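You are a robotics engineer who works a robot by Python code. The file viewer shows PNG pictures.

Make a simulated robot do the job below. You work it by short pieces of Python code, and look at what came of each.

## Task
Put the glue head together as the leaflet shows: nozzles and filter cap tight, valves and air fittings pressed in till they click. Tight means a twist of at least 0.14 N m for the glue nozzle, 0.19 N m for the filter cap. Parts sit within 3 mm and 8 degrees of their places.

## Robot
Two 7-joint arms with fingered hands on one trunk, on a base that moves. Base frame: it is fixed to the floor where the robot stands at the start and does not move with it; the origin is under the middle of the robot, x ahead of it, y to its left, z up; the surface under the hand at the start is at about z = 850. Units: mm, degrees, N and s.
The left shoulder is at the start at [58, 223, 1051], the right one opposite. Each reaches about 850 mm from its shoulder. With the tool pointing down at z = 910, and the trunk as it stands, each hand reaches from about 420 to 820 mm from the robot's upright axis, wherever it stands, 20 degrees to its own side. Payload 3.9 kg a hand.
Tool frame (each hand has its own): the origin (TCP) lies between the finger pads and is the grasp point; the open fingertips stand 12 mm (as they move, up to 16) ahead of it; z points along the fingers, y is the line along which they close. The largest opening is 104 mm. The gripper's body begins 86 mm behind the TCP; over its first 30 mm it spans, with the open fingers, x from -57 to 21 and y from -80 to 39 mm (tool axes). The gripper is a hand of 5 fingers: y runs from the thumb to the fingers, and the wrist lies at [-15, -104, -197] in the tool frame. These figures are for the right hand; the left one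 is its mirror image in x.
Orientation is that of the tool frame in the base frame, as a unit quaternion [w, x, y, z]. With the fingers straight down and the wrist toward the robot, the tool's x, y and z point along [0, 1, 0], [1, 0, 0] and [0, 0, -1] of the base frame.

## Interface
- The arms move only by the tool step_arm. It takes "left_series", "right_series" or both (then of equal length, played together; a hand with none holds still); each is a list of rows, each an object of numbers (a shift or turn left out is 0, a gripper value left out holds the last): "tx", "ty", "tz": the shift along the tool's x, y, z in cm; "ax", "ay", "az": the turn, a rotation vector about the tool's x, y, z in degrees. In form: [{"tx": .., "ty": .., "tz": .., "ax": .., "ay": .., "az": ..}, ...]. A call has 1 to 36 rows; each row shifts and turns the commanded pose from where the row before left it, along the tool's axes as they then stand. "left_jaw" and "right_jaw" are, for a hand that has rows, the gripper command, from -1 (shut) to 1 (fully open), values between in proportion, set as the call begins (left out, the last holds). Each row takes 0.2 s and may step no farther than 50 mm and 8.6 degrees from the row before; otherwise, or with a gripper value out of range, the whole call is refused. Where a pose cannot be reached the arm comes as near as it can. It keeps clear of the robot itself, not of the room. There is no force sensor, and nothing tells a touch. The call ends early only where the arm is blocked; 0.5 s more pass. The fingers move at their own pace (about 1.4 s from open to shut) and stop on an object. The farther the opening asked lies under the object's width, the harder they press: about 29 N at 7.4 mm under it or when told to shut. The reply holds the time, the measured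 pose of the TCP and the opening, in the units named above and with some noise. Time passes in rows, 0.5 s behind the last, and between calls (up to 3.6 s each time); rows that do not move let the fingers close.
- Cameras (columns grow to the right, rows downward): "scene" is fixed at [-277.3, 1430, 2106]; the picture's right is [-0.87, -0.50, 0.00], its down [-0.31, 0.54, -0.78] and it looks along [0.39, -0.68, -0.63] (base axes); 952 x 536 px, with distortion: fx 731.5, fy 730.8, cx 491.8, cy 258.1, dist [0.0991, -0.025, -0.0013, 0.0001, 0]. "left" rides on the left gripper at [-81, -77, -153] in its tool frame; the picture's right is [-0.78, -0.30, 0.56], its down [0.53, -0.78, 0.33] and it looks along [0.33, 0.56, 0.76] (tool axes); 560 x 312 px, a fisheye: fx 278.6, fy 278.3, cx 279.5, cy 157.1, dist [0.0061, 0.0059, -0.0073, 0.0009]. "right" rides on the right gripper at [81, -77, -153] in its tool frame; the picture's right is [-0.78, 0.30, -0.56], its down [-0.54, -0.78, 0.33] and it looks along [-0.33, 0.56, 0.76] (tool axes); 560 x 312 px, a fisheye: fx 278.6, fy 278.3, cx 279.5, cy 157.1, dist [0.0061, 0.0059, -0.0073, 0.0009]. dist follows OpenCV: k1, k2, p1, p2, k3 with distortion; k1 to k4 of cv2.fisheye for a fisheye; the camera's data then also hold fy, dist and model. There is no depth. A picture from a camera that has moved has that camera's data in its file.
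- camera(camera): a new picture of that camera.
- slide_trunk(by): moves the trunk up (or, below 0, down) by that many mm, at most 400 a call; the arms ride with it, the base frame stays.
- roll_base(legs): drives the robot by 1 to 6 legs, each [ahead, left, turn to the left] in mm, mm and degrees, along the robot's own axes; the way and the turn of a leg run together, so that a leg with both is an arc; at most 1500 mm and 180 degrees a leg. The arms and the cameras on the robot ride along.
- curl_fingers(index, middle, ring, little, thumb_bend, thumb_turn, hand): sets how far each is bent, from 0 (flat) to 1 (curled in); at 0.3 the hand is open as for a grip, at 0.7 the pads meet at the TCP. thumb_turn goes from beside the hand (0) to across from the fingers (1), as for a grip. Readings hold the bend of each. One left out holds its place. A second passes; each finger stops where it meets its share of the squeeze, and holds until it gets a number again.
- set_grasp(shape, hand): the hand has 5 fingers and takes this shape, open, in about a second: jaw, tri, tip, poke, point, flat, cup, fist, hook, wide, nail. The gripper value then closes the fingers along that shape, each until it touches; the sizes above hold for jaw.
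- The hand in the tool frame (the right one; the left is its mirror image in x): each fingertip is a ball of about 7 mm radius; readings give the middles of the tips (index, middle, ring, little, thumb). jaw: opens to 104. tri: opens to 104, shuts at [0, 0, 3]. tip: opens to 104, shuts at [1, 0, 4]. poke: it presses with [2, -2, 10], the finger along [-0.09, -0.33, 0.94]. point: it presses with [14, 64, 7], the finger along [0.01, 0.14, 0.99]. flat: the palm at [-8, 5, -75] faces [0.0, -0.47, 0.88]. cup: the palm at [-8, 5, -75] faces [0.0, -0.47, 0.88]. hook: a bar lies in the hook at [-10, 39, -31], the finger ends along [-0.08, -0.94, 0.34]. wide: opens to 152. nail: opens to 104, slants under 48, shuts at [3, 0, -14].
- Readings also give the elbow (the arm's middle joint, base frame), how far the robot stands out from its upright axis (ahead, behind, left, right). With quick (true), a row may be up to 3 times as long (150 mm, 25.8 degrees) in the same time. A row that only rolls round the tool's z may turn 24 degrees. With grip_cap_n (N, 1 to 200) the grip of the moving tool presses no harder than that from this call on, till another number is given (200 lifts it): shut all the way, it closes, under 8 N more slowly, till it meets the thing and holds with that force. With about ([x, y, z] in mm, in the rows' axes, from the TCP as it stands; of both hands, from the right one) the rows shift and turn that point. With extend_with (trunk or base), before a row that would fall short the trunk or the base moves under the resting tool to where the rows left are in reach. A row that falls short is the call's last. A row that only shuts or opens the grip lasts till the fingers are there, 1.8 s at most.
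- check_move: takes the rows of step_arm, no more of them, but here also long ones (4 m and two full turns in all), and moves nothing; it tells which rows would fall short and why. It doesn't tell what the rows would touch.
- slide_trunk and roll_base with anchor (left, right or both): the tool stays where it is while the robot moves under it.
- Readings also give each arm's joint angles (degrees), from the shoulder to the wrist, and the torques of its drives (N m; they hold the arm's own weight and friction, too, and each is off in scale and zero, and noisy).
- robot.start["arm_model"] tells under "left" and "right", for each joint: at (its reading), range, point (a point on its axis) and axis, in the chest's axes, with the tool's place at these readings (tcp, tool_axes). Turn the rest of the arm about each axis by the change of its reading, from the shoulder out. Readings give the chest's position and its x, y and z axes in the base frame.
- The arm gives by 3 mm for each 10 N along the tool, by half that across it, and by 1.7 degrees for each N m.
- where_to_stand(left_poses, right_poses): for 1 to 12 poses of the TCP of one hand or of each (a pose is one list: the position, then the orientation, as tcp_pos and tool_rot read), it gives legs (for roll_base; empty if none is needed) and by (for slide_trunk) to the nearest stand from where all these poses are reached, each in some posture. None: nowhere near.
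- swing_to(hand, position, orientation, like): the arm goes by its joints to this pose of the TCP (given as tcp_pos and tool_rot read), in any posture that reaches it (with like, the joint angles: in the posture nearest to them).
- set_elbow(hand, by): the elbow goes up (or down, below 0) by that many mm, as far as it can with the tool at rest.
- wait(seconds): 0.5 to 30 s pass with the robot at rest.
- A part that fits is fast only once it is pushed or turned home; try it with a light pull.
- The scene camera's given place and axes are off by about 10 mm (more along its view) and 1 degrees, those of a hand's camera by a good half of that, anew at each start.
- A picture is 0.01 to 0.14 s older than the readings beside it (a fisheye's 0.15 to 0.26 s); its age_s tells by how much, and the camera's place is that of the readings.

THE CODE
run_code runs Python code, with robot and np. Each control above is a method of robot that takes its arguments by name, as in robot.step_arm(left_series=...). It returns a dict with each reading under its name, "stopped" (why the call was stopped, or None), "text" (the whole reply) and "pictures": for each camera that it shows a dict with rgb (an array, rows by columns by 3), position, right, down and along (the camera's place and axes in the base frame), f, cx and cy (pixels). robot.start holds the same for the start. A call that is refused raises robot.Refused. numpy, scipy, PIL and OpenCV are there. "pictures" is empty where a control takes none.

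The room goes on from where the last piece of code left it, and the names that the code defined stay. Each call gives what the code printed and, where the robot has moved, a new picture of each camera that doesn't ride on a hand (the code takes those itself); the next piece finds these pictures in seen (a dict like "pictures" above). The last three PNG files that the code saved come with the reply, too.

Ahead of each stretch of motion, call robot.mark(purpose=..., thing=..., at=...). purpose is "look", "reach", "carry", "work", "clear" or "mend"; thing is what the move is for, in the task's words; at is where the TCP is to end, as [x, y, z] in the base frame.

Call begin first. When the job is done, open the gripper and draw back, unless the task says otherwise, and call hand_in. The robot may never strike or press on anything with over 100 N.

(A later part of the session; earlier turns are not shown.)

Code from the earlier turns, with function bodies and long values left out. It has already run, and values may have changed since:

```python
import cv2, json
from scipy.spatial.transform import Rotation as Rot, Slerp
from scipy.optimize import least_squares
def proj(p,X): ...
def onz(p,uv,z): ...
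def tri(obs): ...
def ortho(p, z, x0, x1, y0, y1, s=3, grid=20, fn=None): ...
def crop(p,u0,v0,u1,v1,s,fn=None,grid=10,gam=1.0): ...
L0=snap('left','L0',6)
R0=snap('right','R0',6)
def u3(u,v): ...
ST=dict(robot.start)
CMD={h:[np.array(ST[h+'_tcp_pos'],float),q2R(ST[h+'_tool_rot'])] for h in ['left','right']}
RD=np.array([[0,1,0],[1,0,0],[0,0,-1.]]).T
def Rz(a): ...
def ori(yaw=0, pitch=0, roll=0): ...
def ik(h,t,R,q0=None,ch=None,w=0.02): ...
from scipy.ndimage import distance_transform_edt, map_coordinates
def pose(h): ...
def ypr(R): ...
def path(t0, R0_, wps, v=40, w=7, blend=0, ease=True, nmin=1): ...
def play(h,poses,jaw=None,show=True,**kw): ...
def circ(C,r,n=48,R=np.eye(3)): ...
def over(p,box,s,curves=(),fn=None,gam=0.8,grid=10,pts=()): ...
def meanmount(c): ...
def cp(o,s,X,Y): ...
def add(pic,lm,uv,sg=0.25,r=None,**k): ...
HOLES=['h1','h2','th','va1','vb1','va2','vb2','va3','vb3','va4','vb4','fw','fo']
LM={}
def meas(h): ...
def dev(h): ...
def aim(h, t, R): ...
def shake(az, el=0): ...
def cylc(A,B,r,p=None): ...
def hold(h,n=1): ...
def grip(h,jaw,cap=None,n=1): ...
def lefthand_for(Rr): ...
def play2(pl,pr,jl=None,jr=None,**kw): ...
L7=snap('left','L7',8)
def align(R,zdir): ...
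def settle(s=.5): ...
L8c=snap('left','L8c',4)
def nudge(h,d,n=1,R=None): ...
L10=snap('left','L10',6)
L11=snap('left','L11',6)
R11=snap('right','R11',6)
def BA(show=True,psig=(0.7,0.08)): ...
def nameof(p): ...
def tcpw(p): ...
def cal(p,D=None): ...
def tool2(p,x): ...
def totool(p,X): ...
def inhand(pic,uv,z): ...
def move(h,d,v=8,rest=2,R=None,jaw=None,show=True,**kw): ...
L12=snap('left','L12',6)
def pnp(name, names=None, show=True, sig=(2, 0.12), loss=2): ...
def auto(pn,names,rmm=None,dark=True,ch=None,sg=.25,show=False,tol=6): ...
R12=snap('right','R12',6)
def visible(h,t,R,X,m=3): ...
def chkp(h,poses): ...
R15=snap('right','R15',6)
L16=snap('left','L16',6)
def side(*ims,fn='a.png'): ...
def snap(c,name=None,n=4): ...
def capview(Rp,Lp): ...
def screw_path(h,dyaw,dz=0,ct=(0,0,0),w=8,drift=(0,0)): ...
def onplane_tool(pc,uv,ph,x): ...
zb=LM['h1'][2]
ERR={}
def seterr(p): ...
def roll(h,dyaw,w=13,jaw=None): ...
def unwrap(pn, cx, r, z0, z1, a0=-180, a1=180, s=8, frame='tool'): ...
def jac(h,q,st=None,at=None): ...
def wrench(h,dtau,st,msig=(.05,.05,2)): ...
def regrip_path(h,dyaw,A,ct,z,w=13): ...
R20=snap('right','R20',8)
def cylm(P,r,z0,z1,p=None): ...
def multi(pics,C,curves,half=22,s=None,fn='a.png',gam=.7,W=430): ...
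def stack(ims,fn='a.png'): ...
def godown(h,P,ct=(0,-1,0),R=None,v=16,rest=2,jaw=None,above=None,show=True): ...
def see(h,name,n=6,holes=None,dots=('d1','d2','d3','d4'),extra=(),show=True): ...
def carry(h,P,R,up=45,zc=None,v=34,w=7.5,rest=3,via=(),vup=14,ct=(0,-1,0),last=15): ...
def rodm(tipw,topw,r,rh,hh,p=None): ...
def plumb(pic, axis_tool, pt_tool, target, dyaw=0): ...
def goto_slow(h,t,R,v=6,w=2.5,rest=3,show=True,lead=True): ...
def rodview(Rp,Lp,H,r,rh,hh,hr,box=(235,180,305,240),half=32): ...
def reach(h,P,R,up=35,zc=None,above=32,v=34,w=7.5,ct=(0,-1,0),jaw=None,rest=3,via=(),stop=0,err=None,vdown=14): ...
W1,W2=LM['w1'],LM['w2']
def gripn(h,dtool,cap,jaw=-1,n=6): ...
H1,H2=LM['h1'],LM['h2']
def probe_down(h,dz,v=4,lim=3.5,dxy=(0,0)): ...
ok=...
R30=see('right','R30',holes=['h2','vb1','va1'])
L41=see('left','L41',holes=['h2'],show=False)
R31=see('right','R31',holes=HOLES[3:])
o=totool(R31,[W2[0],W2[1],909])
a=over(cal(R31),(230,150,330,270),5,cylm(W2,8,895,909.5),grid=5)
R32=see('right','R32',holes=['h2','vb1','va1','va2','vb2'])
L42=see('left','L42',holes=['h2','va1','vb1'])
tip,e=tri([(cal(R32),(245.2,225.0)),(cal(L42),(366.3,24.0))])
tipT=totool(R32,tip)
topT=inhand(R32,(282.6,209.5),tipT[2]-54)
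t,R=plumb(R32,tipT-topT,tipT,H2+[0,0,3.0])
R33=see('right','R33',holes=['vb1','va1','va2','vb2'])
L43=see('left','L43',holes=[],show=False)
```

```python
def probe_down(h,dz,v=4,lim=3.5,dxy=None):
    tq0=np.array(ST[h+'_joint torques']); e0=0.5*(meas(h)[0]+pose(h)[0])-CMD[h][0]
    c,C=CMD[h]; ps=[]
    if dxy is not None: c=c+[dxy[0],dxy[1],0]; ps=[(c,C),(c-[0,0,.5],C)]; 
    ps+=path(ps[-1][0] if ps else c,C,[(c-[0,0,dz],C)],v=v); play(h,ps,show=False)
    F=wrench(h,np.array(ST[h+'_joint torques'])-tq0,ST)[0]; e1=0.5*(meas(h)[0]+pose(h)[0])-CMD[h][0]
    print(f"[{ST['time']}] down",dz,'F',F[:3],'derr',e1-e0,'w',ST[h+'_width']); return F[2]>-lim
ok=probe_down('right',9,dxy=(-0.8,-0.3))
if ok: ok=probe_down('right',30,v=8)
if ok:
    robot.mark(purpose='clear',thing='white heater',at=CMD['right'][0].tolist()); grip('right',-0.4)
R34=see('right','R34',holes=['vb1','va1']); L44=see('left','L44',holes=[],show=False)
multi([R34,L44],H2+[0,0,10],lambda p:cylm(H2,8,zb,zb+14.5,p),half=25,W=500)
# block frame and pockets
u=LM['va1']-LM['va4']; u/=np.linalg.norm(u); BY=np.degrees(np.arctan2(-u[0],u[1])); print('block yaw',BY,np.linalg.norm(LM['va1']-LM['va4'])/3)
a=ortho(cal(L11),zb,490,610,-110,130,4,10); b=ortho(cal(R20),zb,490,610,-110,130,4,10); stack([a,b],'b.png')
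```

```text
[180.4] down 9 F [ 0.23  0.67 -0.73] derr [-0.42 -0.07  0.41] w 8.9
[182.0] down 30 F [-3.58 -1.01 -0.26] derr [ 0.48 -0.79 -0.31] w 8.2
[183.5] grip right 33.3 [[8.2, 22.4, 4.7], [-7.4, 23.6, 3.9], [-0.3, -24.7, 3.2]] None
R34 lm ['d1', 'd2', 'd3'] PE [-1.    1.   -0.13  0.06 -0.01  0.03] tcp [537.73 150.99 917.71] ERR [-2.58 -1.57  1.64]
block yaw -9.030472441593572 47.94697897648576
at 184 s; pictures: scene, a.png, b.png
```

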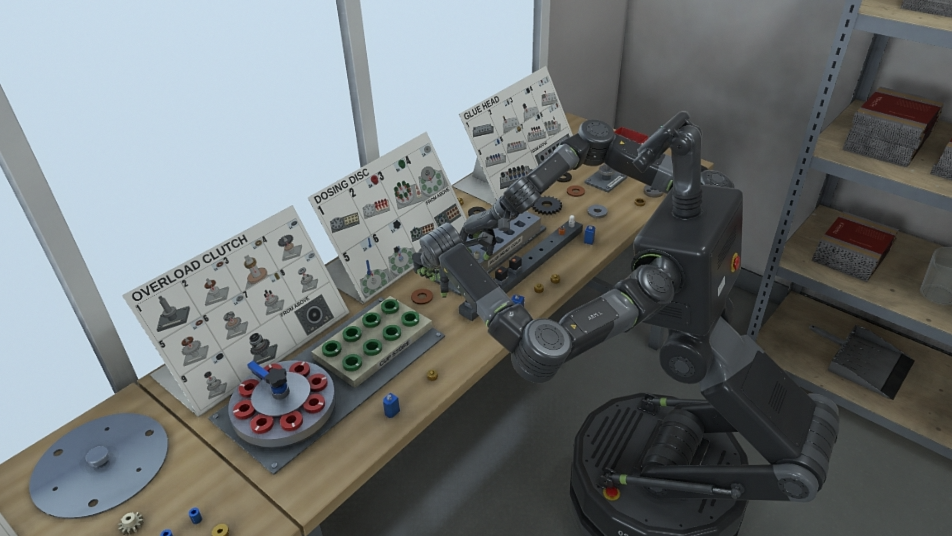

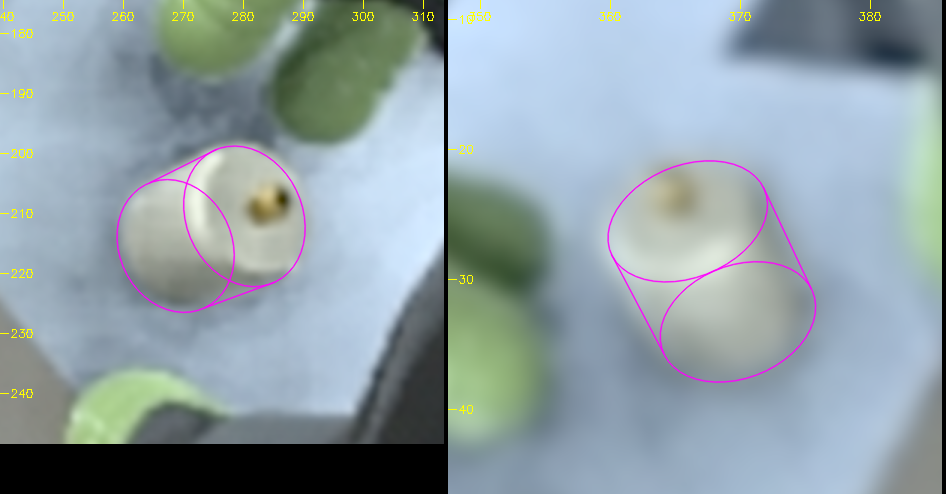

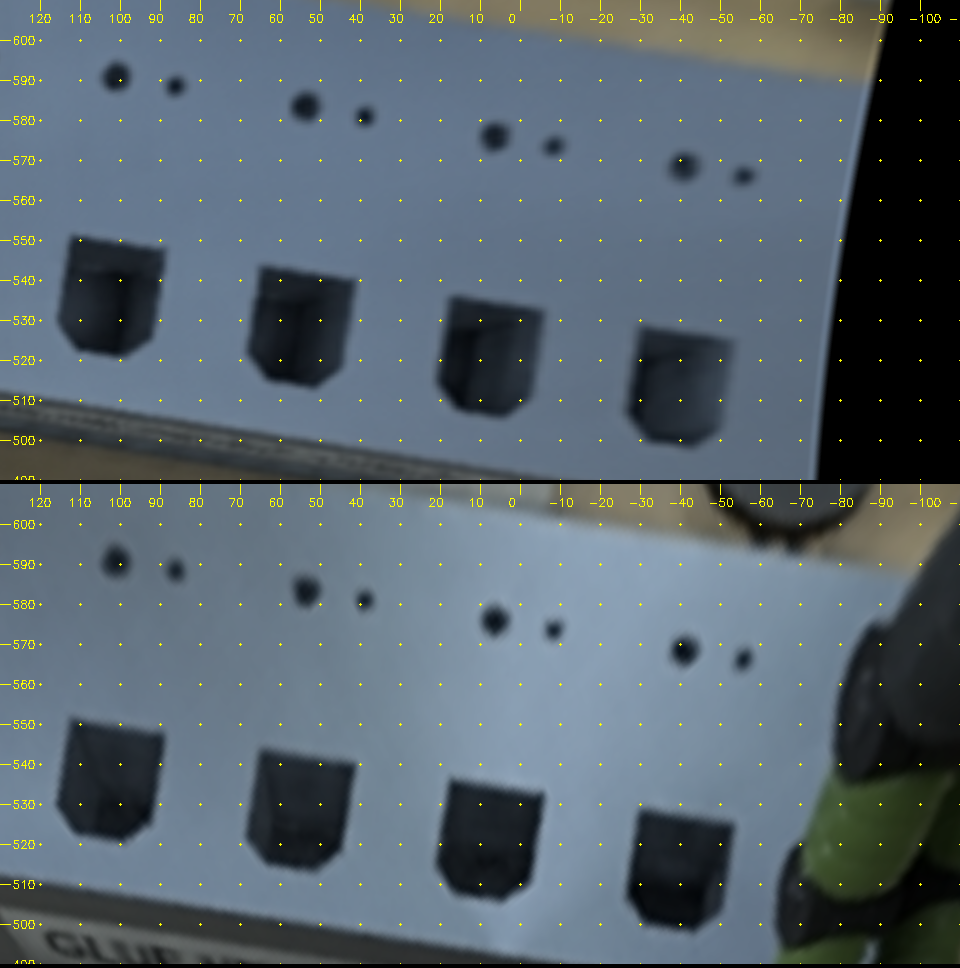

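```python
from scipy.ndimage import gaussian_filter
def dpoly(L,W,c):  # x toward the flat back
    return np.array([[L/2,W/2],[L/2,-W/2],[-L/2+c,-W/2],[-L/2,-W/2+c],[-L/2,W/2-c],[-L/2+c,W/2]])[::-1]
def rpoly(L,W): return np.array([[L/2,W/2],[-L/2,W/2],[-L/2,-W/2],[L/2,-W/2]])
def prism_edges(poly,z0,z1,cam_local,inner=True):
    n=len(poly); vis=[]
    for i in range(n):
        a,b=poly[i],poly[(i+1)%n]; nr=np.array([b[1]-a[1],a[0]-b[0]]); vis.append(nr@(cam_local[:2]-a)/np.linalg.norm(nr)>0.03*np.linalg.norm(cam_local[:2]-a))
    E=[]
    for i in range(n):
        a,b=poly[i],poly[(i+1)%n]; E.append(('t',np.r_[a,z1],np.r_[b,z1]))
        if z0 is None: continue
        if vis[i]: E.append(('b',np.r_[a,z0],np.r_[b,z0]))
        if vis[i]!=vis[i-1] or (inner and vis[i]): E.append(('v',np.r_[a,z0],np.r_[a,z1]))
    return E
def edge_samples(E,step=1.6,trim=1.2):
    out=[]
    for k,(kind,a,b) in enumerate(E):
        L=np.linalg.norm(b-a); n=max(int((L-2*trim)/step),1)
        for u in np.linspace(trim/L,1-trim/L,n+1): out.append((k,u))
    return out
def find_edges(p,X,D,rng=2.5,skip=None,mask_green=True):
    im=p['rgbf']; g=np.sqrt(np.clip(im,1,255))*10
    uv=proj(p,X); tn=proj(p,X+D*.2)-uv; tn/=np.linalg.norm(tn,axis=1)[:,None]+1e-9; nr=np.c_[-tn[:,1],tn[:,0]]
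    s=np.arange(-rng-1,rng+1.01,.2); P=uv[:,None,:]+s[None,:,None]*nr[:,None,:]
    prof=np.stack([sum(map_coordinates(g[...,c],[P[...,1]+k*tn[:,None,1],P[...,0]+k*tn[:,None,0]],order=3 if False else 1,mode='nearest') for k in (-.7,0,.7))/3 for c in range(3)],-1)
    prof=gaussian_filter(prof,(0,2,0)); gr=np.linalg.norm(np.gradient(prof,axis=1),axis=2)/.2
    w=gr*np.exp(-.5*(s/(rng*.9))**2); w[:,:5]=0; w[:,-5:]=0; j=w.argmax(1); off=np.zeros(len(X)); st=np.zeros(len(X))
    for i in range(len(X)):
        k=j[i]
        while 2<k<len(s)-3 and max(gr[i,k-1],gr[i,k+1])>gr[i,k]: k+=1 if gr[i,k+1]>gr[i,k-1] else -1
        lo,hi=max(k-4,0),min(k+5,len(s)); ww=np.clip(gr[i,lo:hi]-.6*gr[i,k],0,None); off[i]=(ww*s[lo:hi]).sum()/(ww.sum()+1e-9); st[i]=gr[i,k]
    ok=(st>2.5)&(np.abs(off)<rng)&(uv[:,0]>3)&(uv[:,0]<556)&(uv[:,1]>3)&(uv[:,1]<308)
    if mask_green:
        gm=(im[...,1]>im[...,0]*1.06+2)&(im[...,1]>im[...,2]*1.3+3); gm=cv2.dilate(gm.astype(np.uint8),np.ones((5,5),np.uint8))
        c=np.clip(np.round(uv).astype(int),0,[559,311]); ok&=gm[c[:,1],c[:,0]]==0
    if skip is not None: ok&=~skip(uv)
    return uv+off[:,None]*nr,nr,np.minimum(st/8,1)*ok
def efit(pics,model,x0,sig,rngs=(4,2.5,1.5,1.2),show=True,skips=None,base=None):
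    # model(x,p,xref)-> list of (kind,a,b) in world; visibility decided at xref
    x=np.array(x0,float); x0=np.array(x0 if base is None else base,float); sig=np.array(sig,float); cams=[cal(p) for p in pics]
    for rng in rngs:
        data=[]
        for i,p in enumerate(cams):
            E=model(x,p,x); S=edge_samples(E); k=np.array([s[0] for s in S]); u=np.array([s[1] for s in S])[:,None]
            Aa=np.array([e[1] for e in E]); Bb=np.array([e[2] for e in E]); D=(Bb-Aa)[k]; D/=np.linalg.norm(D,axis=1)[:,None]
            data.append((k,u)+find_edges(p,Aa[k]*(1-u)+Bb[k]*u,D,rng,None if skips is None else skips[i]))
        xr=x.copy()
        def f(y):
            r=[]
            for p,(k,u,tg,nr,w) in zip(cams,data):
                E=model(y,p,xr); Aa=np.array([e[1] for e in E]); Bb=np.array([e[2] for e in E])
                r.append(((proj(p,Aa[k]*(1-u)+Bb[k]*u)-tg)*nr).sum(1)*w/.5)
            return np.concatenate(r+[(y-x0)/sig])
        s=least_squares(f,x,loss='cauchy',f_scale=max(1,rng/2),x_scale=sig); x=s.x
    n=sum((d[4]>0).sum() for d in data); r=s.fun[:-len(x)]; 
    if show: print('fit',x,'n',n,'inl',int(((np.abs(r)<1)&(r!=0)).sum()))
    return x,int(((np.abs(r)<1)&(r!=0)).sum())
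def place(E,t,R): return [(k,t+R@a,t+R@b) for k,a,b in E]
def ecurves(E,ci=0): return [(np.linspace(a,b,5),ci) for _,a,b in E]
def pocket_model(x,p,xr):
    E=[]
    for i in range(4): E+=place(prism_edges(dpoly(*x[3:6]),None,0,np.zeros(3)+1),np.r_[x[:2],zb]+Rz(BY)@[0,-48*i,0],Rz(x[2]))
    return E
xp,_=efit([L11,R20,L12,L8c],pocket_model,[535,102.7,BY,29,24.5,6.5],[3,3,3,3,3,3])
PK=[np.r_[xp[:2],zb]+Rz(BY)@[0,-48*i,0] for i in range(4)]; print(PK)
def mod_model(x,p,xr):  # x,y,yaw,ztop,zbot,L,W,c
    t=np.r_[x[:2],0]; R=Rz(x[2]); cl=Rz(xr[2]).T@(p['position']-np.r_[xr[:2],0])
    E=prism_edges(dpoly(*xr[5:8]),xr[4],xr[3],cl); 
    pl=dpoly(*x[5:8]); pr=dpoly(*xr[5:8]); mp=lambda v:np.r_[pl[np.argmin(np.linalg.norm(pr-v[:2],axis=1))],x[3] if v[2]==xr[3] else x[4]]
    return place([(k,mp(a),mp(b)) for k,a,b in E],t,R)
best=[]
for yw in (-180,-90,0,90):
    x,n=efit([L44,R15,R0],mod_model,[372.3,228.5,yw-2,893,849,28,23.5,6.5],[4,4,15,4,3,1,1,1],show=False); best.append((n,x)); print(n,x)
xm2=max(best,key=lambda a:a[0])[1]
multi([L44,R15,R0,L16],[xm2[0],xm2[1],875],lambda p:ecurves(mod_model(xm2,p,xm2)),half=36)
```

```text
fit [535.41 102.55  -8.85  27.64  23.69   5.91] n 862 inl 841
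[array([535.41, 102.55, 903.38]), array([527.88,  55.14, 903.38]), array([520.34,   7.74, 903.38]), array([512.81, -39.67, 903.38])]
430 [ 371.46  228.26 -174.27  892.8   848.86   27.66   23.17    5.4 ]
289 [371.33 228.19 -85.69 892.98 848.67  23.16  27.19   4.75]
387 [371.24 228.25   3.92 892.34 848.3   27.37  22.75  -0.19]
324 [371.08 228.14  94.87 892.91 848.79  23.15  27.4    0.54]
at 184 s; pictures: a.png
```

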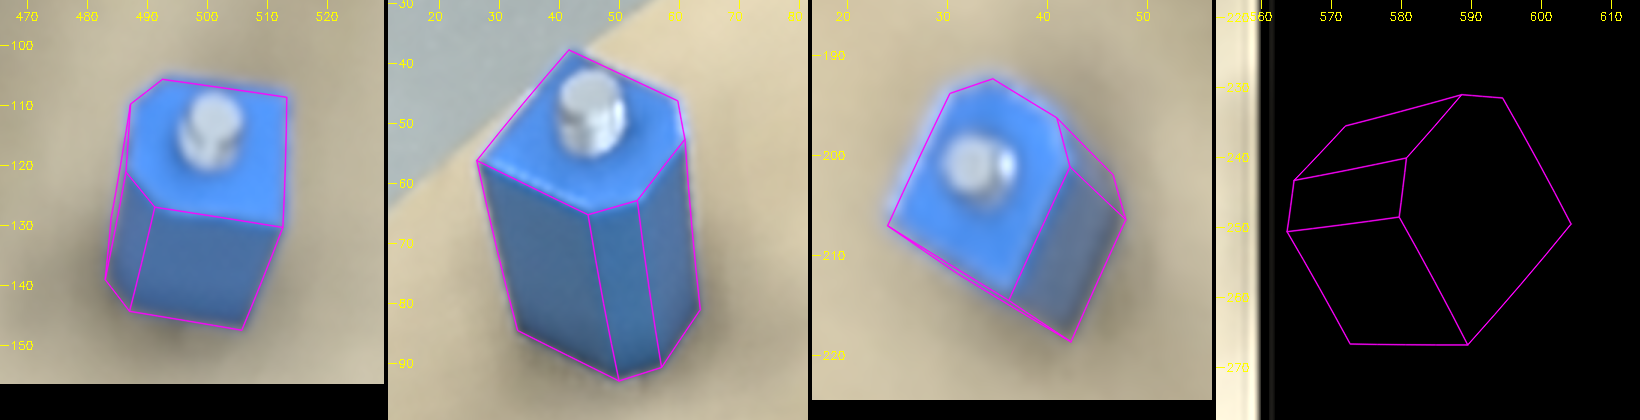

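```python
ZT=848.9; MD=[27.6,23.1,5.6]; MH=44.0
def fitmod(pics,P0,step=30):
    best=[]
    for yw in range(-180,180,step):
        x,n=efit(pics,mod_model,[P0[0],P0[1],yw,ZT+MH,ZT]+MD,[5,5,20,.5,.5,.05,.05,.05],show=False,rngs=(4,2.5,1.5)); best.append((n,x))
    best.sort(key=lambda a:-a[0]); print([(n,x[:3].round(1).tolist()) for n,x in best[:4]]); return best[0][1]
P3=tri([(cal(L8c),u3(1523,326)),(cal(L7),u3(1507,371))])[0]; P3=onz(cal(L8c),u3(1523,326),901)[0]
P4=onz(cal(R11),u3(964,266),901)[0]; P1=onz(cal(L0),u3(675,836),901)[0]; print(P3,P4,P1)
xm3=fitmod([L8c,L10],P3); xm4=fitmod([R12],P4); xm1=fitmod([L0],P1)
stack([np.hstack([cv2.resize(multi([p],[x[0],x[1],875],lambda q:ecurves(mod_model(x,q,x)),half=36,fn=None),(400,400)) for p,x in ((L8c,xm3),(L10,xm3),(R12,xm4),(L0,xm1))]),
       np.hstack([cv2.resize(multi([p],[x[0],x[1],875],[],half=36,fn=None),(400,400)) for p,x in ((L8c,xm3),(L10,xm3),(R12,xm4),(L0,xm1))])])
def yawrange(h,P,q0=None,y0=0,step=10):
    ok=[]; P=np.array(P,float); qs,e=ik(h,P,ori(y0),q0)
    for sg in (1,-1):
        q=qs
        for yaw in range(y0,y0+221*sg,step*sg):
            q,e=ik(h,P,ori(yaw),q,w=0.005)
            if e<1: ok.append(yaw)
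            else: break
    return (min(ok),max(ok)) if ok else None
for h,P,y0 in (('left',[371,228,890],0),('left',[xm1[0],xm1[1],890],0),('right',[xm3[0],xm3[1],890],0),('right',[xm4[0],xm4[1],890],-50),('left',[535,102,940],0),('right',[513,-40,940],0),('right',[520,8,940],0)):
    print(h,np.round(P),yawrange(h,P,y0=y0))
```

```text
[ 339.47 -128.86  901.  ] [ 591.98 -689.46  901.  ] [449.9  648.03 901.  ]
[(291, [341.3, -131.6, -130.8]), (280, [337.5, -128.8, 2.9]), (273, [337.5, -128.8, 2.9]), (271, [338.0, -131.0, 95.5])]
[(128, [585.9, -692.4, 39.8]), (126, [585.8, -689.1, -48.8]), (117, [589.6, -692.2, 130.3]), (116, [589.3, -692.5, 127.4])]
[(160, [450.4, 647.9, -12.4]), (142, [450.5, 648.0, -12.1]), (142, [451.0, 650.3, 77.4]), (127, [450.8, 649.9, -101.6])]
left [371 228 890] None
left [450. 648. 890.] (-60, 170)
right [ 341. -132.  890.] None
right [ 586. -692.  890.] (-90, -10)
left [535 102 940] (-200, 140)
right [513 -40 940] (-130, 210)
right [520   8 940] (-120, 170)
at 184 s; pictures: a.png
```

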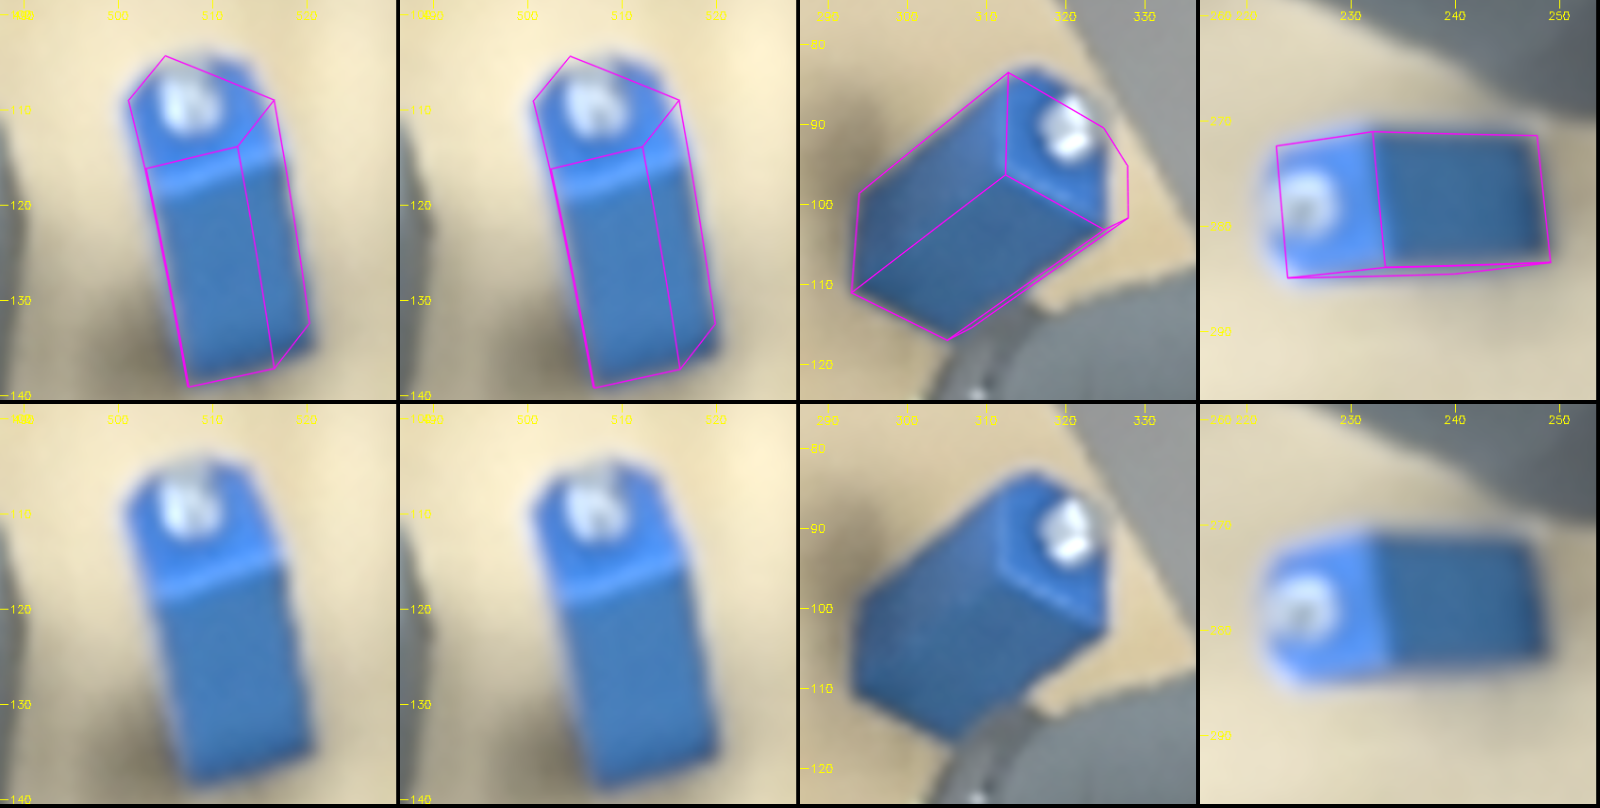

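```python
SEED={'left':[[90,50,-40,100,80,-90,0],[120,30,-110,60,110,-100,120],[110,30,-100,60,130,-100,-110]],'right':[[110,40,-85,100,65,-90,70],[110,30,-100,60,110,-100,-110],[110,60,-100,70,100,-100,140]]}
def scan(h,P,ys=range(-180,180,15),pitch=0):
    out=[]
    for y in ys:
        for q0 in SEED[h]:
            q,e=ik(h,np.array(P,float),ori(y,pitch),q0,w=0.003)
            if e<1: out.append(y); break
    return out
for nm,P in (('m2',[371,228,890]),('m3',[340,-130,890]),('n1',[345,70,862]),('n2',[362,128,862]),('v1',[465,285,900]),('v4',[441,112,900])):
    for h in ('left','right'):
        print(nm,h,scan(h,P))
print(ST['chest position'],ST['trunk travel left (down, up)'])
```

```text
m2 left [-180, -165, -150, -135, -120, -105, -90, -75, -60, -45, -30, 45, 60, 75, 90, 105, 120, 135, 150, 165]
m2 right [0, 15, 30, 45, 60, 75, 90, 105, 120, 135, 150]
m3 left [-180, -165, -150, -135, -120, -105, -90, -75, -60, -45, -30, -15, 0, 15, 30, 45, 60, 135, 150, 165]
m3 right [-180, -165, -150, -135, -120, -105, -90, -75, -60, -45, 60, 75, 90, 105, 120, 135, 150, 165]
n1 left [-180, -165, -150, -135, -120, -105, -90, -75, -60, -45, 15, 30, 45, 60, 75, 90, 105, 120, 135, 150, 165]
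n1 right [-180, -165, -150, -135, -120, -105, -90, -75, -60, -45, -30, -15, 0, 15, 30, 45, 60, 75, 90, 105, 120, 135, 150, 165]
n2 left [-180, -165, -150, -135, -120, -105, -90, -75, -60, -45, 30, 45, 60, 75, 90, 105, 120, 135, 150, 165]
n2 right [-180, -165, -150, -135, -60, -45, -30, -15, 0, 15, 30, 45, 60, 75, 90, 105, 120, 135, 150, 165]
v1 left [-180, -165, -150, -135, -120, -105, -90, -75, -60, -45, -30, -15, 0, 15, 30, 45, 60, 75, 90, 105, 120, 135, 150, 165]
v1 right [30, 45, 60, 75, 90]
v4 left [-180, -165, -150, -135, -120, -105, -90, -75, -60, -45, -30, -15, 0, 15, 30, 45, 60, 75, 90, 105, 120, 135, 150, 165]
v4 right [-180, -165, -75, -60, -45, -30, -15, 0, 15, 30, 45, 60, 75, 90, 105, 120, 135, 150, 165]
[21.7, 2.5, 1053.9] [-173.0, 219.0]
at 184 s; pictures: none, as the robot has not moved
```

```python
def chkw(h,wps,start=None):
    ps=path(*CMD[h],wps,v=140,w=24,ease=False); print(h,len(ps),end=': '); chkp(h,ps[:36])
A3=lambda *a:np.array(a,float)
chkw('right',[(A3(540,150,980),ori(15)),(A3(590,-690,960),ori(-50)),(A3(590,-690,890),ori(-50)),(A3(560,-600,990),ori(-30)),(A3(520,-200,990),ori(90)),(A3(513,-40,975),ori(171)),(A3(513,-40,925),ori(171))])
chkw('right',[(A3(540,150,980),ori(15)),(A3(340,-130,960),ori(95)),(A3(340,-130,890),ori(95)),(A3(340,-130,970),ori(95)),(A3(520,8,975),ori(-9)),(A3(520,8,925),ori(-9))])
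chkw('left',[(A3(450,648,960),ori(-12)),(A3(450,648,890),ori(-12)),(A3(450,648,980),ori(-12)),(A3(528,55,975),ori(81)),(A3(528,55,925),ori(81)),(A3(528,55,975),ori(81)),(A3(450,150,975),ori(-50)),(A3(371,228,960),ori(-174)),(A3(371,228,890),ori(-174))])
chkw('left',[(A3(371,228,960),ori(-174)),(A3(371,228,890),ori(-174)),(A3(371,228,970),ori(-174)),(A3(535,102,975),ori(-9)),(A3(535,102,925),ori(-9))])
```

```text
right 17: every row is in reach
right fingertips at the last pose, as now bent (base frame): [[487.0, -47.0, 922.0], [490.0, -30.0, 922.0], [522.0, -18.0, 983.0], [525.0, -6.0, 990.0], [536.0, -45.0, 923.0]]
right 10: every row is in reach
right fingertips at the last pose, as now bent (base frame): [[543.0, 12.0, 922.0], [540.0, -5.0, 922.0], [508.0, -17.0, 983.0], [505.0, -29.0, 990.0], [494.0, 10.0, 923.0]]
left 20: left hand would fall short: row 7, 8, 9, 10, 11, 12, 13, 14, 15, 16, 17, 18, 19 (row 7: the arm would meet the other arm; short by 78.0 mm and 12.0 degrees; another posture of the arm reaches the last pose; with extend_with the robot looks for a place from which the rows are in reach)
left fingertips at the last pose, as now bent (base frame): [[339.0, 234.0, 889.0], [340.0, 216.0, 890.0], [380.0, 204.0, 949.0], [382.0, 193.0, 956.0], [401.0, 231.0, 891.0]]
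left 14: left hand would fall short: row 9, 10, 11, 12, 13, 14 (row 9: the arm would meet the other arm; short by 8.0 mm and 6.0 degrees; the last pose is in reach with the trunk moved by -150.0 mm; with extend_with the robot looks for a place from which the rows are in reach)
left fingertips at the last pose, as now bent (base frame): [[562.0, 88.0, 925.0], [566.0, 105.0, 926.0], [531.0, 127.0, 984.0], [531.0, 138.0, 991.0], [503.0, 106.0, 926.0]]
at 184 s; pictures: scene
```

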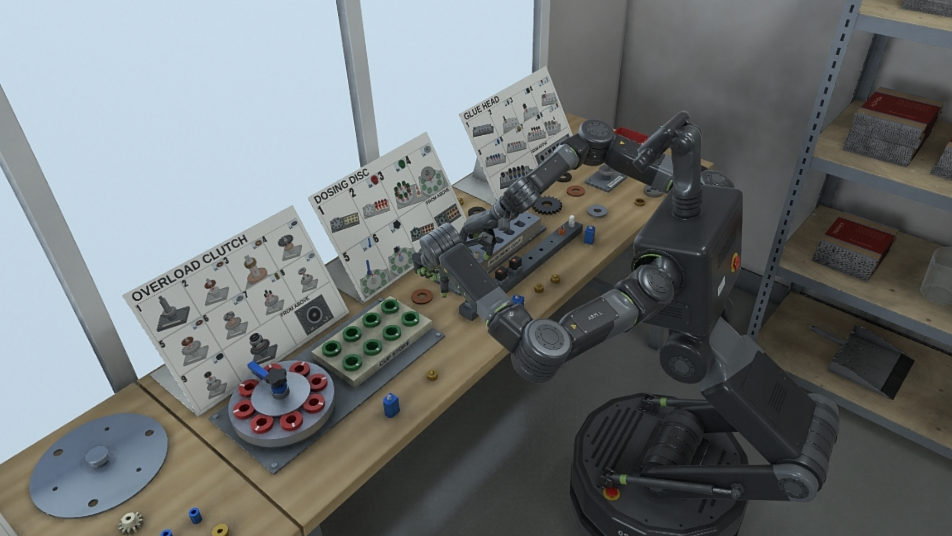

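```python
def reach_path(h,t,R,up=40,zc=None,v=38,w=7.5,via=()):
    c,C=CMD[h]; zc=zc or max(c[2]+up,t[2])
    return path(c,C,[(np.array([c[0],c[1],max(zc,c[2]+1)]),C)]+list(via)+[(np.array(t,float),R)],v=v,w=w,blend=1.0)
robot.mark(purpose='reach',thing='blue modules',at=[450,648,950])
pl=reach_path('left',[450,648,950],ori(-12),up=0,via=[(A3(455,600,985),ori(-16))])
pr=reach_path('right',[590,-690,950],ori(-50),zc=985,via=[(A3(565,-600,990),ori(-42))])
play2(pl,pr+[pr[-1]]*3,jl=-0.08,jr=-0.05)
L45=snap('left','L45',6); R35=snap('right','R35',6); seterr(L45); seterr(R35); print(ERR)
def fit1(pics,x0,sig=(5,5,12,1,1,.05,.05,.05),**k):
    return efit(pics,mod_model,list(x0[:3])+[ZT+MH,ZT]+MD,sig,**k)[0]
xm1=fit1([L45],[450.5,649,-102]); xm4=fit1([R35],[590,-692,130])
side(multi([L45],[xm1[0],xm1[1],875],lambda q:ecurves(mod_model(xm1,q,xm1)),half=36,fn=None,W=600),multi([R35],[xm4[0],xm4[1],875],lambda q:ecurves(mod_model(xm4,q,xm4)),half=36,fn=None,W=600))
```

```text
[189.8] left tcp [449.8 645.5 955.5] ypr [-12.18  -0.18   0.14] err [-0.2 -2.5  5.5] rerr [ 0.18  0.14 -0.18] w 48.1 stopped None
    q [126.9, 86.8, -98.6, 64.6, 104.1, -76.8, -34.8] tq [7.04, -7.57, 6.25, 0.96, 0.5, 0.54, 0.01]
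[189.8] right tcp [ 592.7 -691.8  949.4] ypr [-49.76  -0.22   0.08] err [ 2.7 -1.8 -0.6] rerr [0.22 0.08 0.24] w 48.6 stopped None
    q [112.3, 57.6, -91.4, 35.3, 69.2, -67.9, 28.9] tq [16.04, -3.13, 3.3, 0.59, -0.21, 0.57, 0.09]
{'left': array([-0.26, -2.72,  4.94]), 'right': array([ 2.91, -2.24, -0.51])}
fit [451.19 648.   -96.12 892.42 848.51  27.59  23.09   5.61] n 140 inl 131
fit [ 586.66 -690.98  129.64  892.95  849.14   27.6    23.91    5.62] n 146 inl 140
at 190 s; pictures: scene, a.png
```

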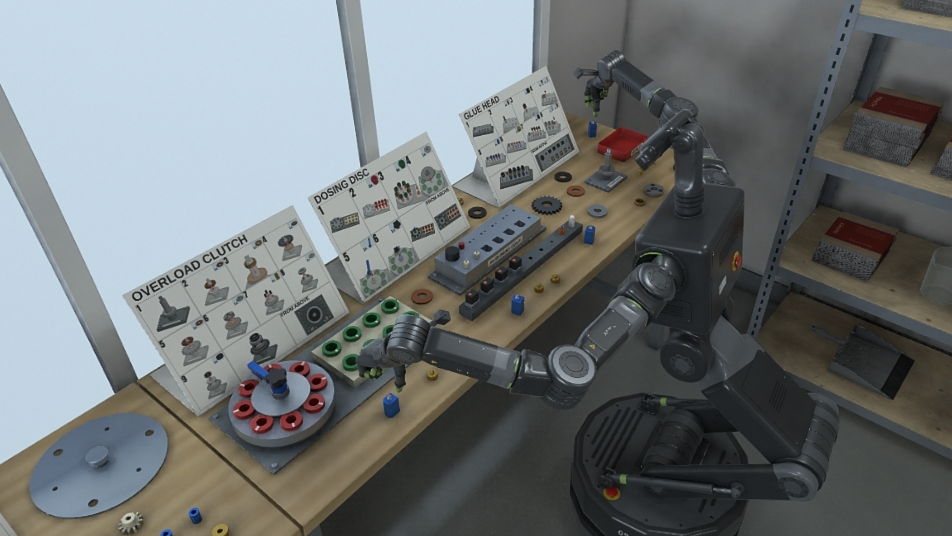

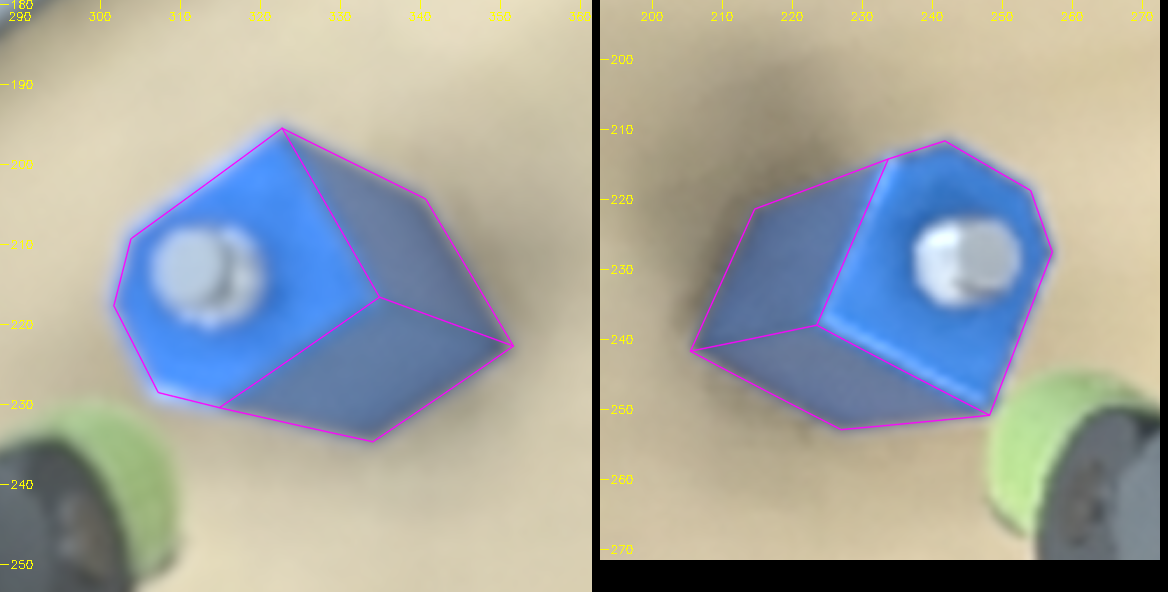

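```python
def down_path(h,P,R,ct,v=13,above=35):
    t=np.array(P,float)-R@np.array(ct,float)-ERR[h]; c,C=CMD[h]
    ps=path(c,C,[(np.array([t[0],t[1],max(t[2]+above,min(c[2]-10,t[2]+above+15))]),R),(t,R)],v=v,w=5,blend=.5); return ps
robot.mark(purpose='reach',thing='blue modules',at=[451,645,889])
pl=down_path('left',[xm1[0],xm1[1],888.8],ori(xm1[2]+90),(2.8,-0.5,0)); pr=down_path('right',[xm4[0],xm4[1],888.8],ori(xm4[2]-180),(0,-1,0))
play2(pl+[pl[-1]]*2,pr)
L46=snap('left','L46',6); R36=snap('right','R36',6)
xa=fit1([L46],xm1); xb=fit1([R36],xm4)
print(totool(L46,np.r_[xa[:2],xa[3]]),xa[2]-ypr(tcpw(L46)[1])[0],totool(R36,np.r_[xb[:2],xb[3]]),xb[2]-ypr(tcpw(R36)[1])[0])
side(multi([L46],[xa[0],xa[1],880],lambda q:ecurves(mod_model(xa,q,xa)),half=40,fn=None,W=600),multi([R36],[xb[0],xb[1],880],lambda q:ecurves(mod_model(xb,q,xb)),half=40,fn=None,W=600))
```

```text
[192.3] left tcp [450.6 646.2 887.3] ypr [-6.16 -0.    0.  ] err [-1.05 -1.68  3.44] rerr [ 0.    0.   -0.04] w 48.1 stopped None
    q [120.0, 91.1, -102.0, 71.2, 104.1, -64.5, -28.9] tq [6.71, -5.83, 6.73, -0.29, 0.47, 0.69, 0.0]
[192.3] right tcp [ 586.6 -691.7  889. ] ypr [-49.76  -0.22   0.08] err [ 2.21 -2.19 -0.31] rerr [0.22 0.08 0.6 ] w 48.6 stopped None
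    q [108.6, 62.1, -97.3, 43.2, 72.1, -61.9, 35.3] tq [14.8, -2.24, 4.38, -0.04, -0.34, 0.56, 0.13]
fit [451.08 648.3  -97.65 892.51 848.93  27.58  23.12   5.61] n 142 inl 132
fit [ 586.48 -690.82  128.01  894.43  850.05   27.6    23.14    5.59] n 156 inl 134
[ 2.6   0.23 -4.91] -91.5688422811985 [ 0.14 -0.57 -5.04] 177.92777388697777
at 192 s; pictures: scene, a.png
```

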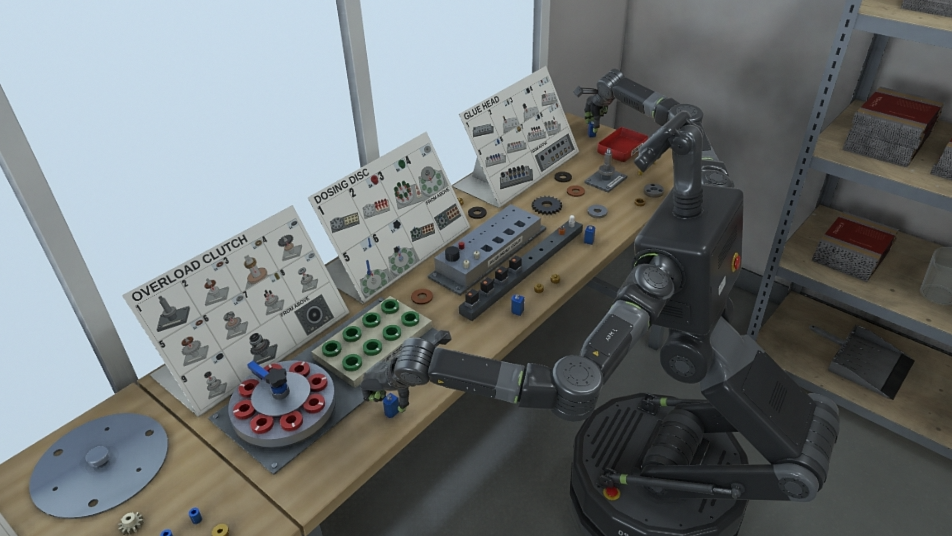

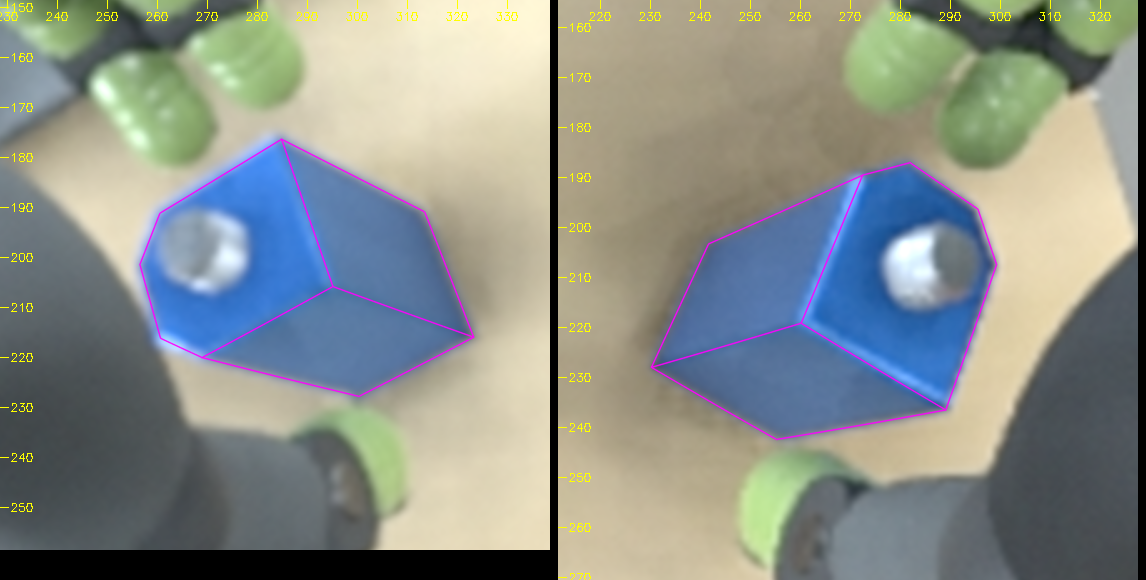

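```python
grip('left',-1,12)
robot.mark(purpose='carry',thing='blue module',at=[528,55,955])
ERR['left']=np.array([-1.0,-1.5,2.5])
carry('left',[PK[1][0],PK[1][1],955],ori(BY+90),up=45,zc=985,ct=(2.6,-0.5,0),v=38)
L47=see('left','L47',holes=HOLES[3:]); print(ST['left_fingertips'],ST['left_elbow'])
def held_model(pic,poly_fn,H):
    t,R=tcpw(pic)
    def m(x,p,xr):   # x: top centre in tool (3), yaw rel, tilt about tool x, tilt about tool y
        def fr(x): return t+R@x[:3], R@Rot.from_rotvec(np.radians([x[4],x[5],0])).as_matrix()@RD.T@Rz(x[3])
        o,M=fr(x); orf,Mr=fr(xr); return place(prism_edges(poly_fn,-H,0,Mr.T@(p['position']-orf)),o,M)
    def frame(x): return x[:3].copy(),Rot.from_rotvec(np.radians([x[4],x[5],0])).as_matrix()@RD.T@Rz(x[3])
    return m,frame
def handskip(p):
    im=p['rgbf']; dark=((im[...,2]<im[...,0]*1.45)&(im.mean(2)<62)).astype(np.uint8); dark=cv2.dilate(cv2.erode(dark,np.ones((3,3),np.uint8)),np.ones((5,5),np.uint8))
    return lambda uv: dark[np.clip(np.round(uv[:,1]).astype(int),0,311),np.clip(np.round(uv[:,0]).astype(int),0,559)]>0
MP=dpoly(*MD)
m,frame=held_model(L47,MP,MH); xh,_=efit([L47],m,[2.6,-0.5,-4.9,-90,0,0],[2,2,.8,4,4,4])
PKP=dpoly(28.4,24.2,6.0)
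def pkc(i): return ecurves(place(prism_edges(PKP,None,0,np.ones(3)),PK[i],Rz(BY)))
p=cal(L47); side(over(p,(245,165,355,255),9,pkc(1)+ecurves(m(xh,p,xh),1),grid=5),crop(L47,0,0,560,312,1,grid=0))
```

```text
[194.1] grip left 20.6 [[-9.4, 15.0, 4.5], [9.4, 15.7, 2.9], [0.0, -18.6, 2.5]] None
[200.8] left tcp [531.2  55.7 957. ] ypr [80.71  0.01 -0.11] err [-0.32 -1.03  4.5 ] rerr [-0.01 -0.11 -0.26] w 19.1 stopped None
    q [131.2, 1.6, -116.1, 75.8, 105.2, -106.6, 142.4] tq [16.51, 2.8, 4.8, -3.47, -0.35, -0.78, 0.0]
L47 lm ['va1', 'vb1', 'va2', 'vb2', 'va3', 'vb3', 'va4'] PE [-0.12 -0.86 -0.01  0.01 -0.   -0.03] tcp [530.04  54.65 956.72] ERR [-1.48 -2.08  4.22]
[[-8.9, 14.4, 3.8], [8.0, 15.9, 4.1], [25.0, -5.4, -65.0], [37.1, -6.2, -69.5], [0.0, -18.6, 2.5]] [344.1, 215.4, 1211.7]
fit [  3.52  -0.98  -4.77 -93.34   1.48  -1.57] n 121 inl 101
at 201 s; pictures: scene, a.png
```

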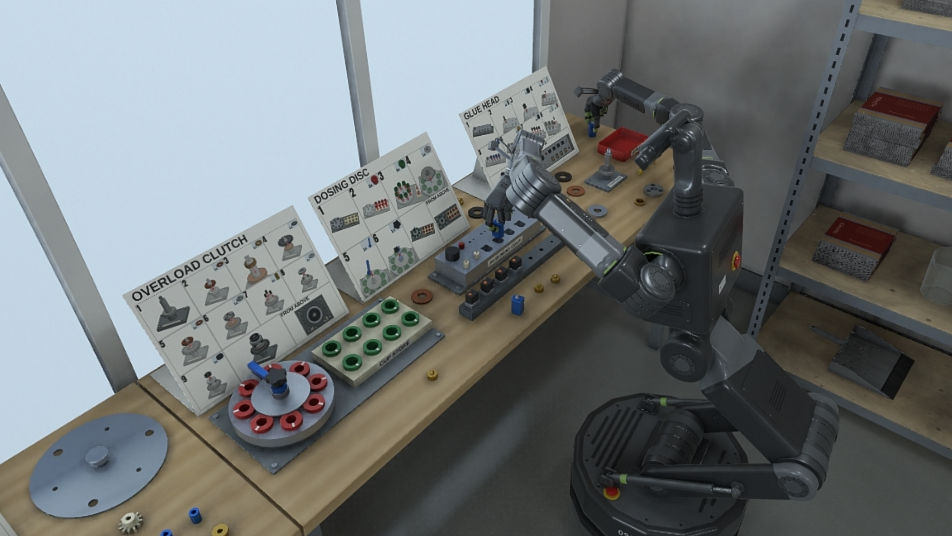

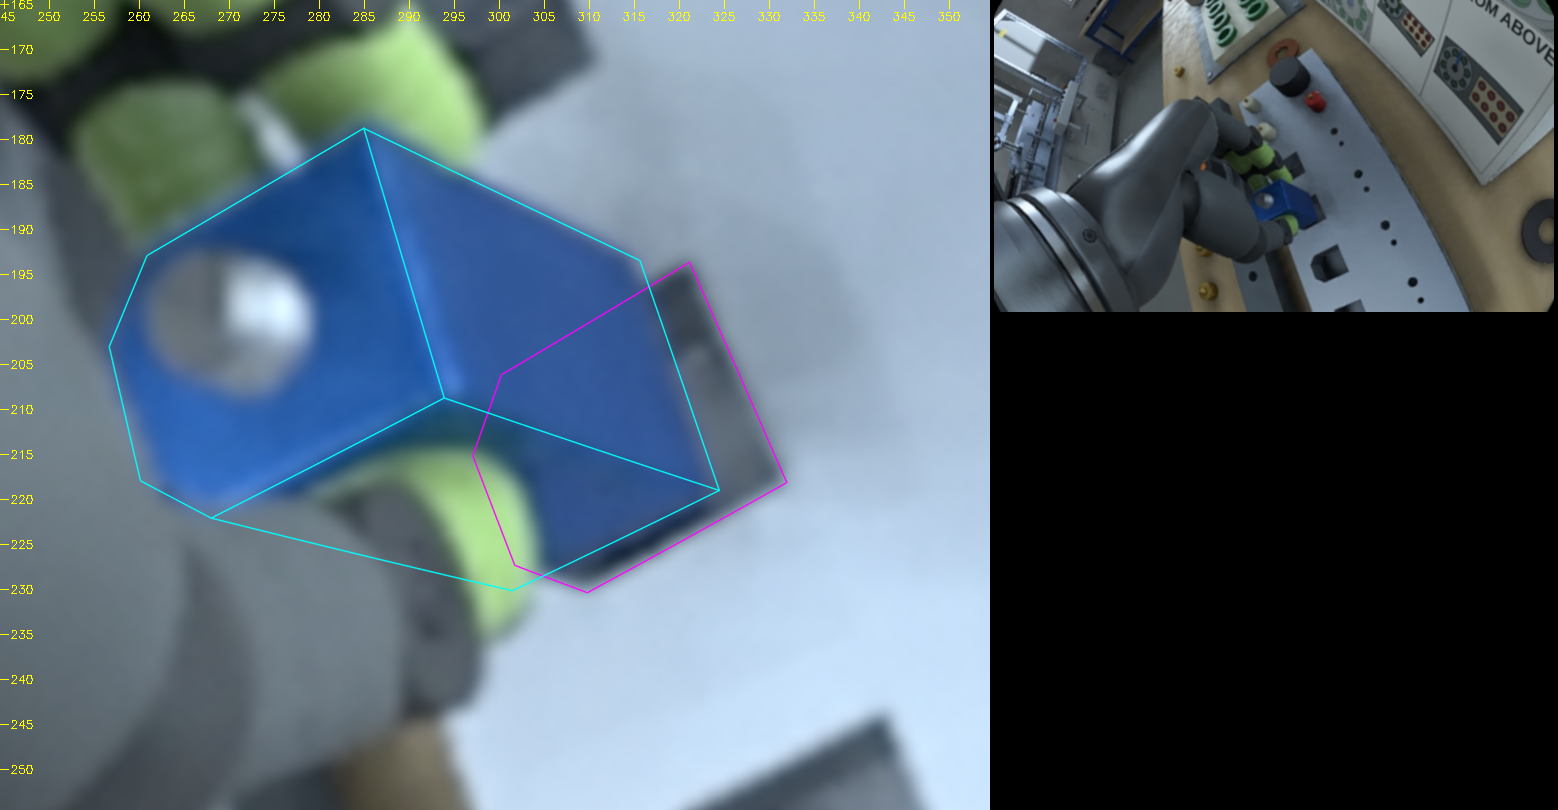

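```python
def chanpic(p,w,scale=1.0):
    # copy of a picture whose edges come from one colour contrast
    q=dict(p); v=np.clip(p['rgbf']@np.array(w,float)*scale+100,1,300); q['edge']=v; return q
_find=find_edges
def find_edges(p,X,D,rng=2.5,skip=None,mask_green=True):
    im=p['rgbf']; g=im*.55 if EDGECH is None else (im@np.array(EDGECH,float))[...,None]
    uv=proj(p,X); tn=proj(p,X+D*.2)-uv; tn/=np.linalg.norm(tn,axis=1)[:,None]+1e-9; nr=np.c_[-tn[:,1],tn[:,0]]
    s=np.arange(-rng-2,rng+2.01,.2); P=uv[:,None,:]+s[None,:,None]*nr[:,None,:]
    prof=np.stack([sum(map_coordinates(g[...,c],[P[...,1]+k*tn[:,None,1],P[...,0]+k*tn[:,None,0]],order=1,mode='nearest') for k in (-.7,0,.7))/3 for c in range(g.shape[2])],-1)
    prof=gaussian_filter(prof,(0,2,0)); gr=np.linalg.norm(np.gradient(prof,axis=1),axis=2)/.2
    w=gr*np.exp(-.5*(s/(rng*.9))**2); w[:,:8]=0; w[:,-8:]=0; j=w.argmax(1); off=np.zeros(len(X)); st=np.zeros(len(X))
    for i in range(len(X)):
        k=j[i]
        while 2<k<len(s)-3 and max(gr[i,k-1],gr[i,k+1])>gr[i,k]: k+=1 if gr[i,k+1]>gr[i,k-1] else -1
        lo,hi=max(k-7,0),min(k+8,len(s)); ww=np.clip(gr[i,lo:hi]-.55*gr[i,k],0,None); off[i]=(ww*s[lo:hi]).sum()/(ww.sum()+1e-9); st[i]=gr[i,k]
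    ok=(st>2.0)&(np.abs(off)<rng)&(uv[:,0]>3)&(uv[:,0]<556)&(uv[:,1]>3)&(uv[:,1]<308)
    if mask_green:
        gm=(im[...,1]>im[...,0]*1.06+2)&(im[...,1]>im[...,2]*1.3+3); gm=cv2.dilate(gm.astype(np.uint8),np.ones((5,5),np.uint8))
        c=np.clip(np.round(uv).astype(int),0,[559,311]); ok&=gm[c[:,1],c[:,0]]==0
    if skip is not None: ok&=~skip(uv)
    LASTE.append((uv+off[:,None]*nr)[ok])
    return uv+off[:,None]*nr,nr,np.minimum(st/6,1)*ok
LASTE=[]; EDGECH=None
def silhouette(m):
    def mm(x,p,xr):
        E0=m(xr,p,xr); pts=proj(p,np.array([[a,b] for _,a,b in E0]).reshape(-1,3)); hull=cv2.convexHull(pts.astype(np.float32))
        keep=[abs(cv2.pointPolygonTest(hull,tuple(map(float,pts[2*i:2*i+2].mean(0))),True))<.3 for i in range(len(E0))]
        return [e for e,k in zip(m(x,p,xr),keep) if k]
    return mm
print(L47['rgbf'][205,305],L47['rgbf'][205,324],L47['rgbf'][185,310],L47['rgbf'][210,255],L47['rgbf'][212,275])
EDGECH=[-1.35,0,1]
xh2,_=efit([L47],silhouette(m),xh,[2,2,.8,4,4,4],rngs=(2,1.5,1.2),base=[2.6,-0.5,-4.9,-91.5,0,0]); pts=LASTE[-1]
EDGECH=None
xh3,_=efit([L47],m,xh2,[2,2,.8,4,4,4],rngs=(1.5,1.2),base=[2.6,-0.5,-4.9,-91.5,0,0])
for x in (xh,xh2,xh3): o,M=frame(x); print(o+M@[0,0,-MH])
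over(p,(250,170,340,240),14,pkc(1)+ecurves(m(xh2,p,xh2),1),'a.png',grid=5,pts=pts)
```

```text
[20.5  40.   79.17] [29.83 35.5  42.83] [ 77.33  89.83 101.83] [55.   64.17 70.5 ] [15.5  42.83 90.33]
fit [  2.78  -0.74  -5.35 -93.31   1.75  -0.13] n 60 inl 52
fit [  3.08  -1.39  -5.83 -93.56   1.25  -1.37] n 114 inl 93
[ 2.32 -2.12 39.2 ]
[ 2.68 -2.08 38.63]
[ 2.03 -2.35 38.15]
at 201 s; pictures: a.png
```

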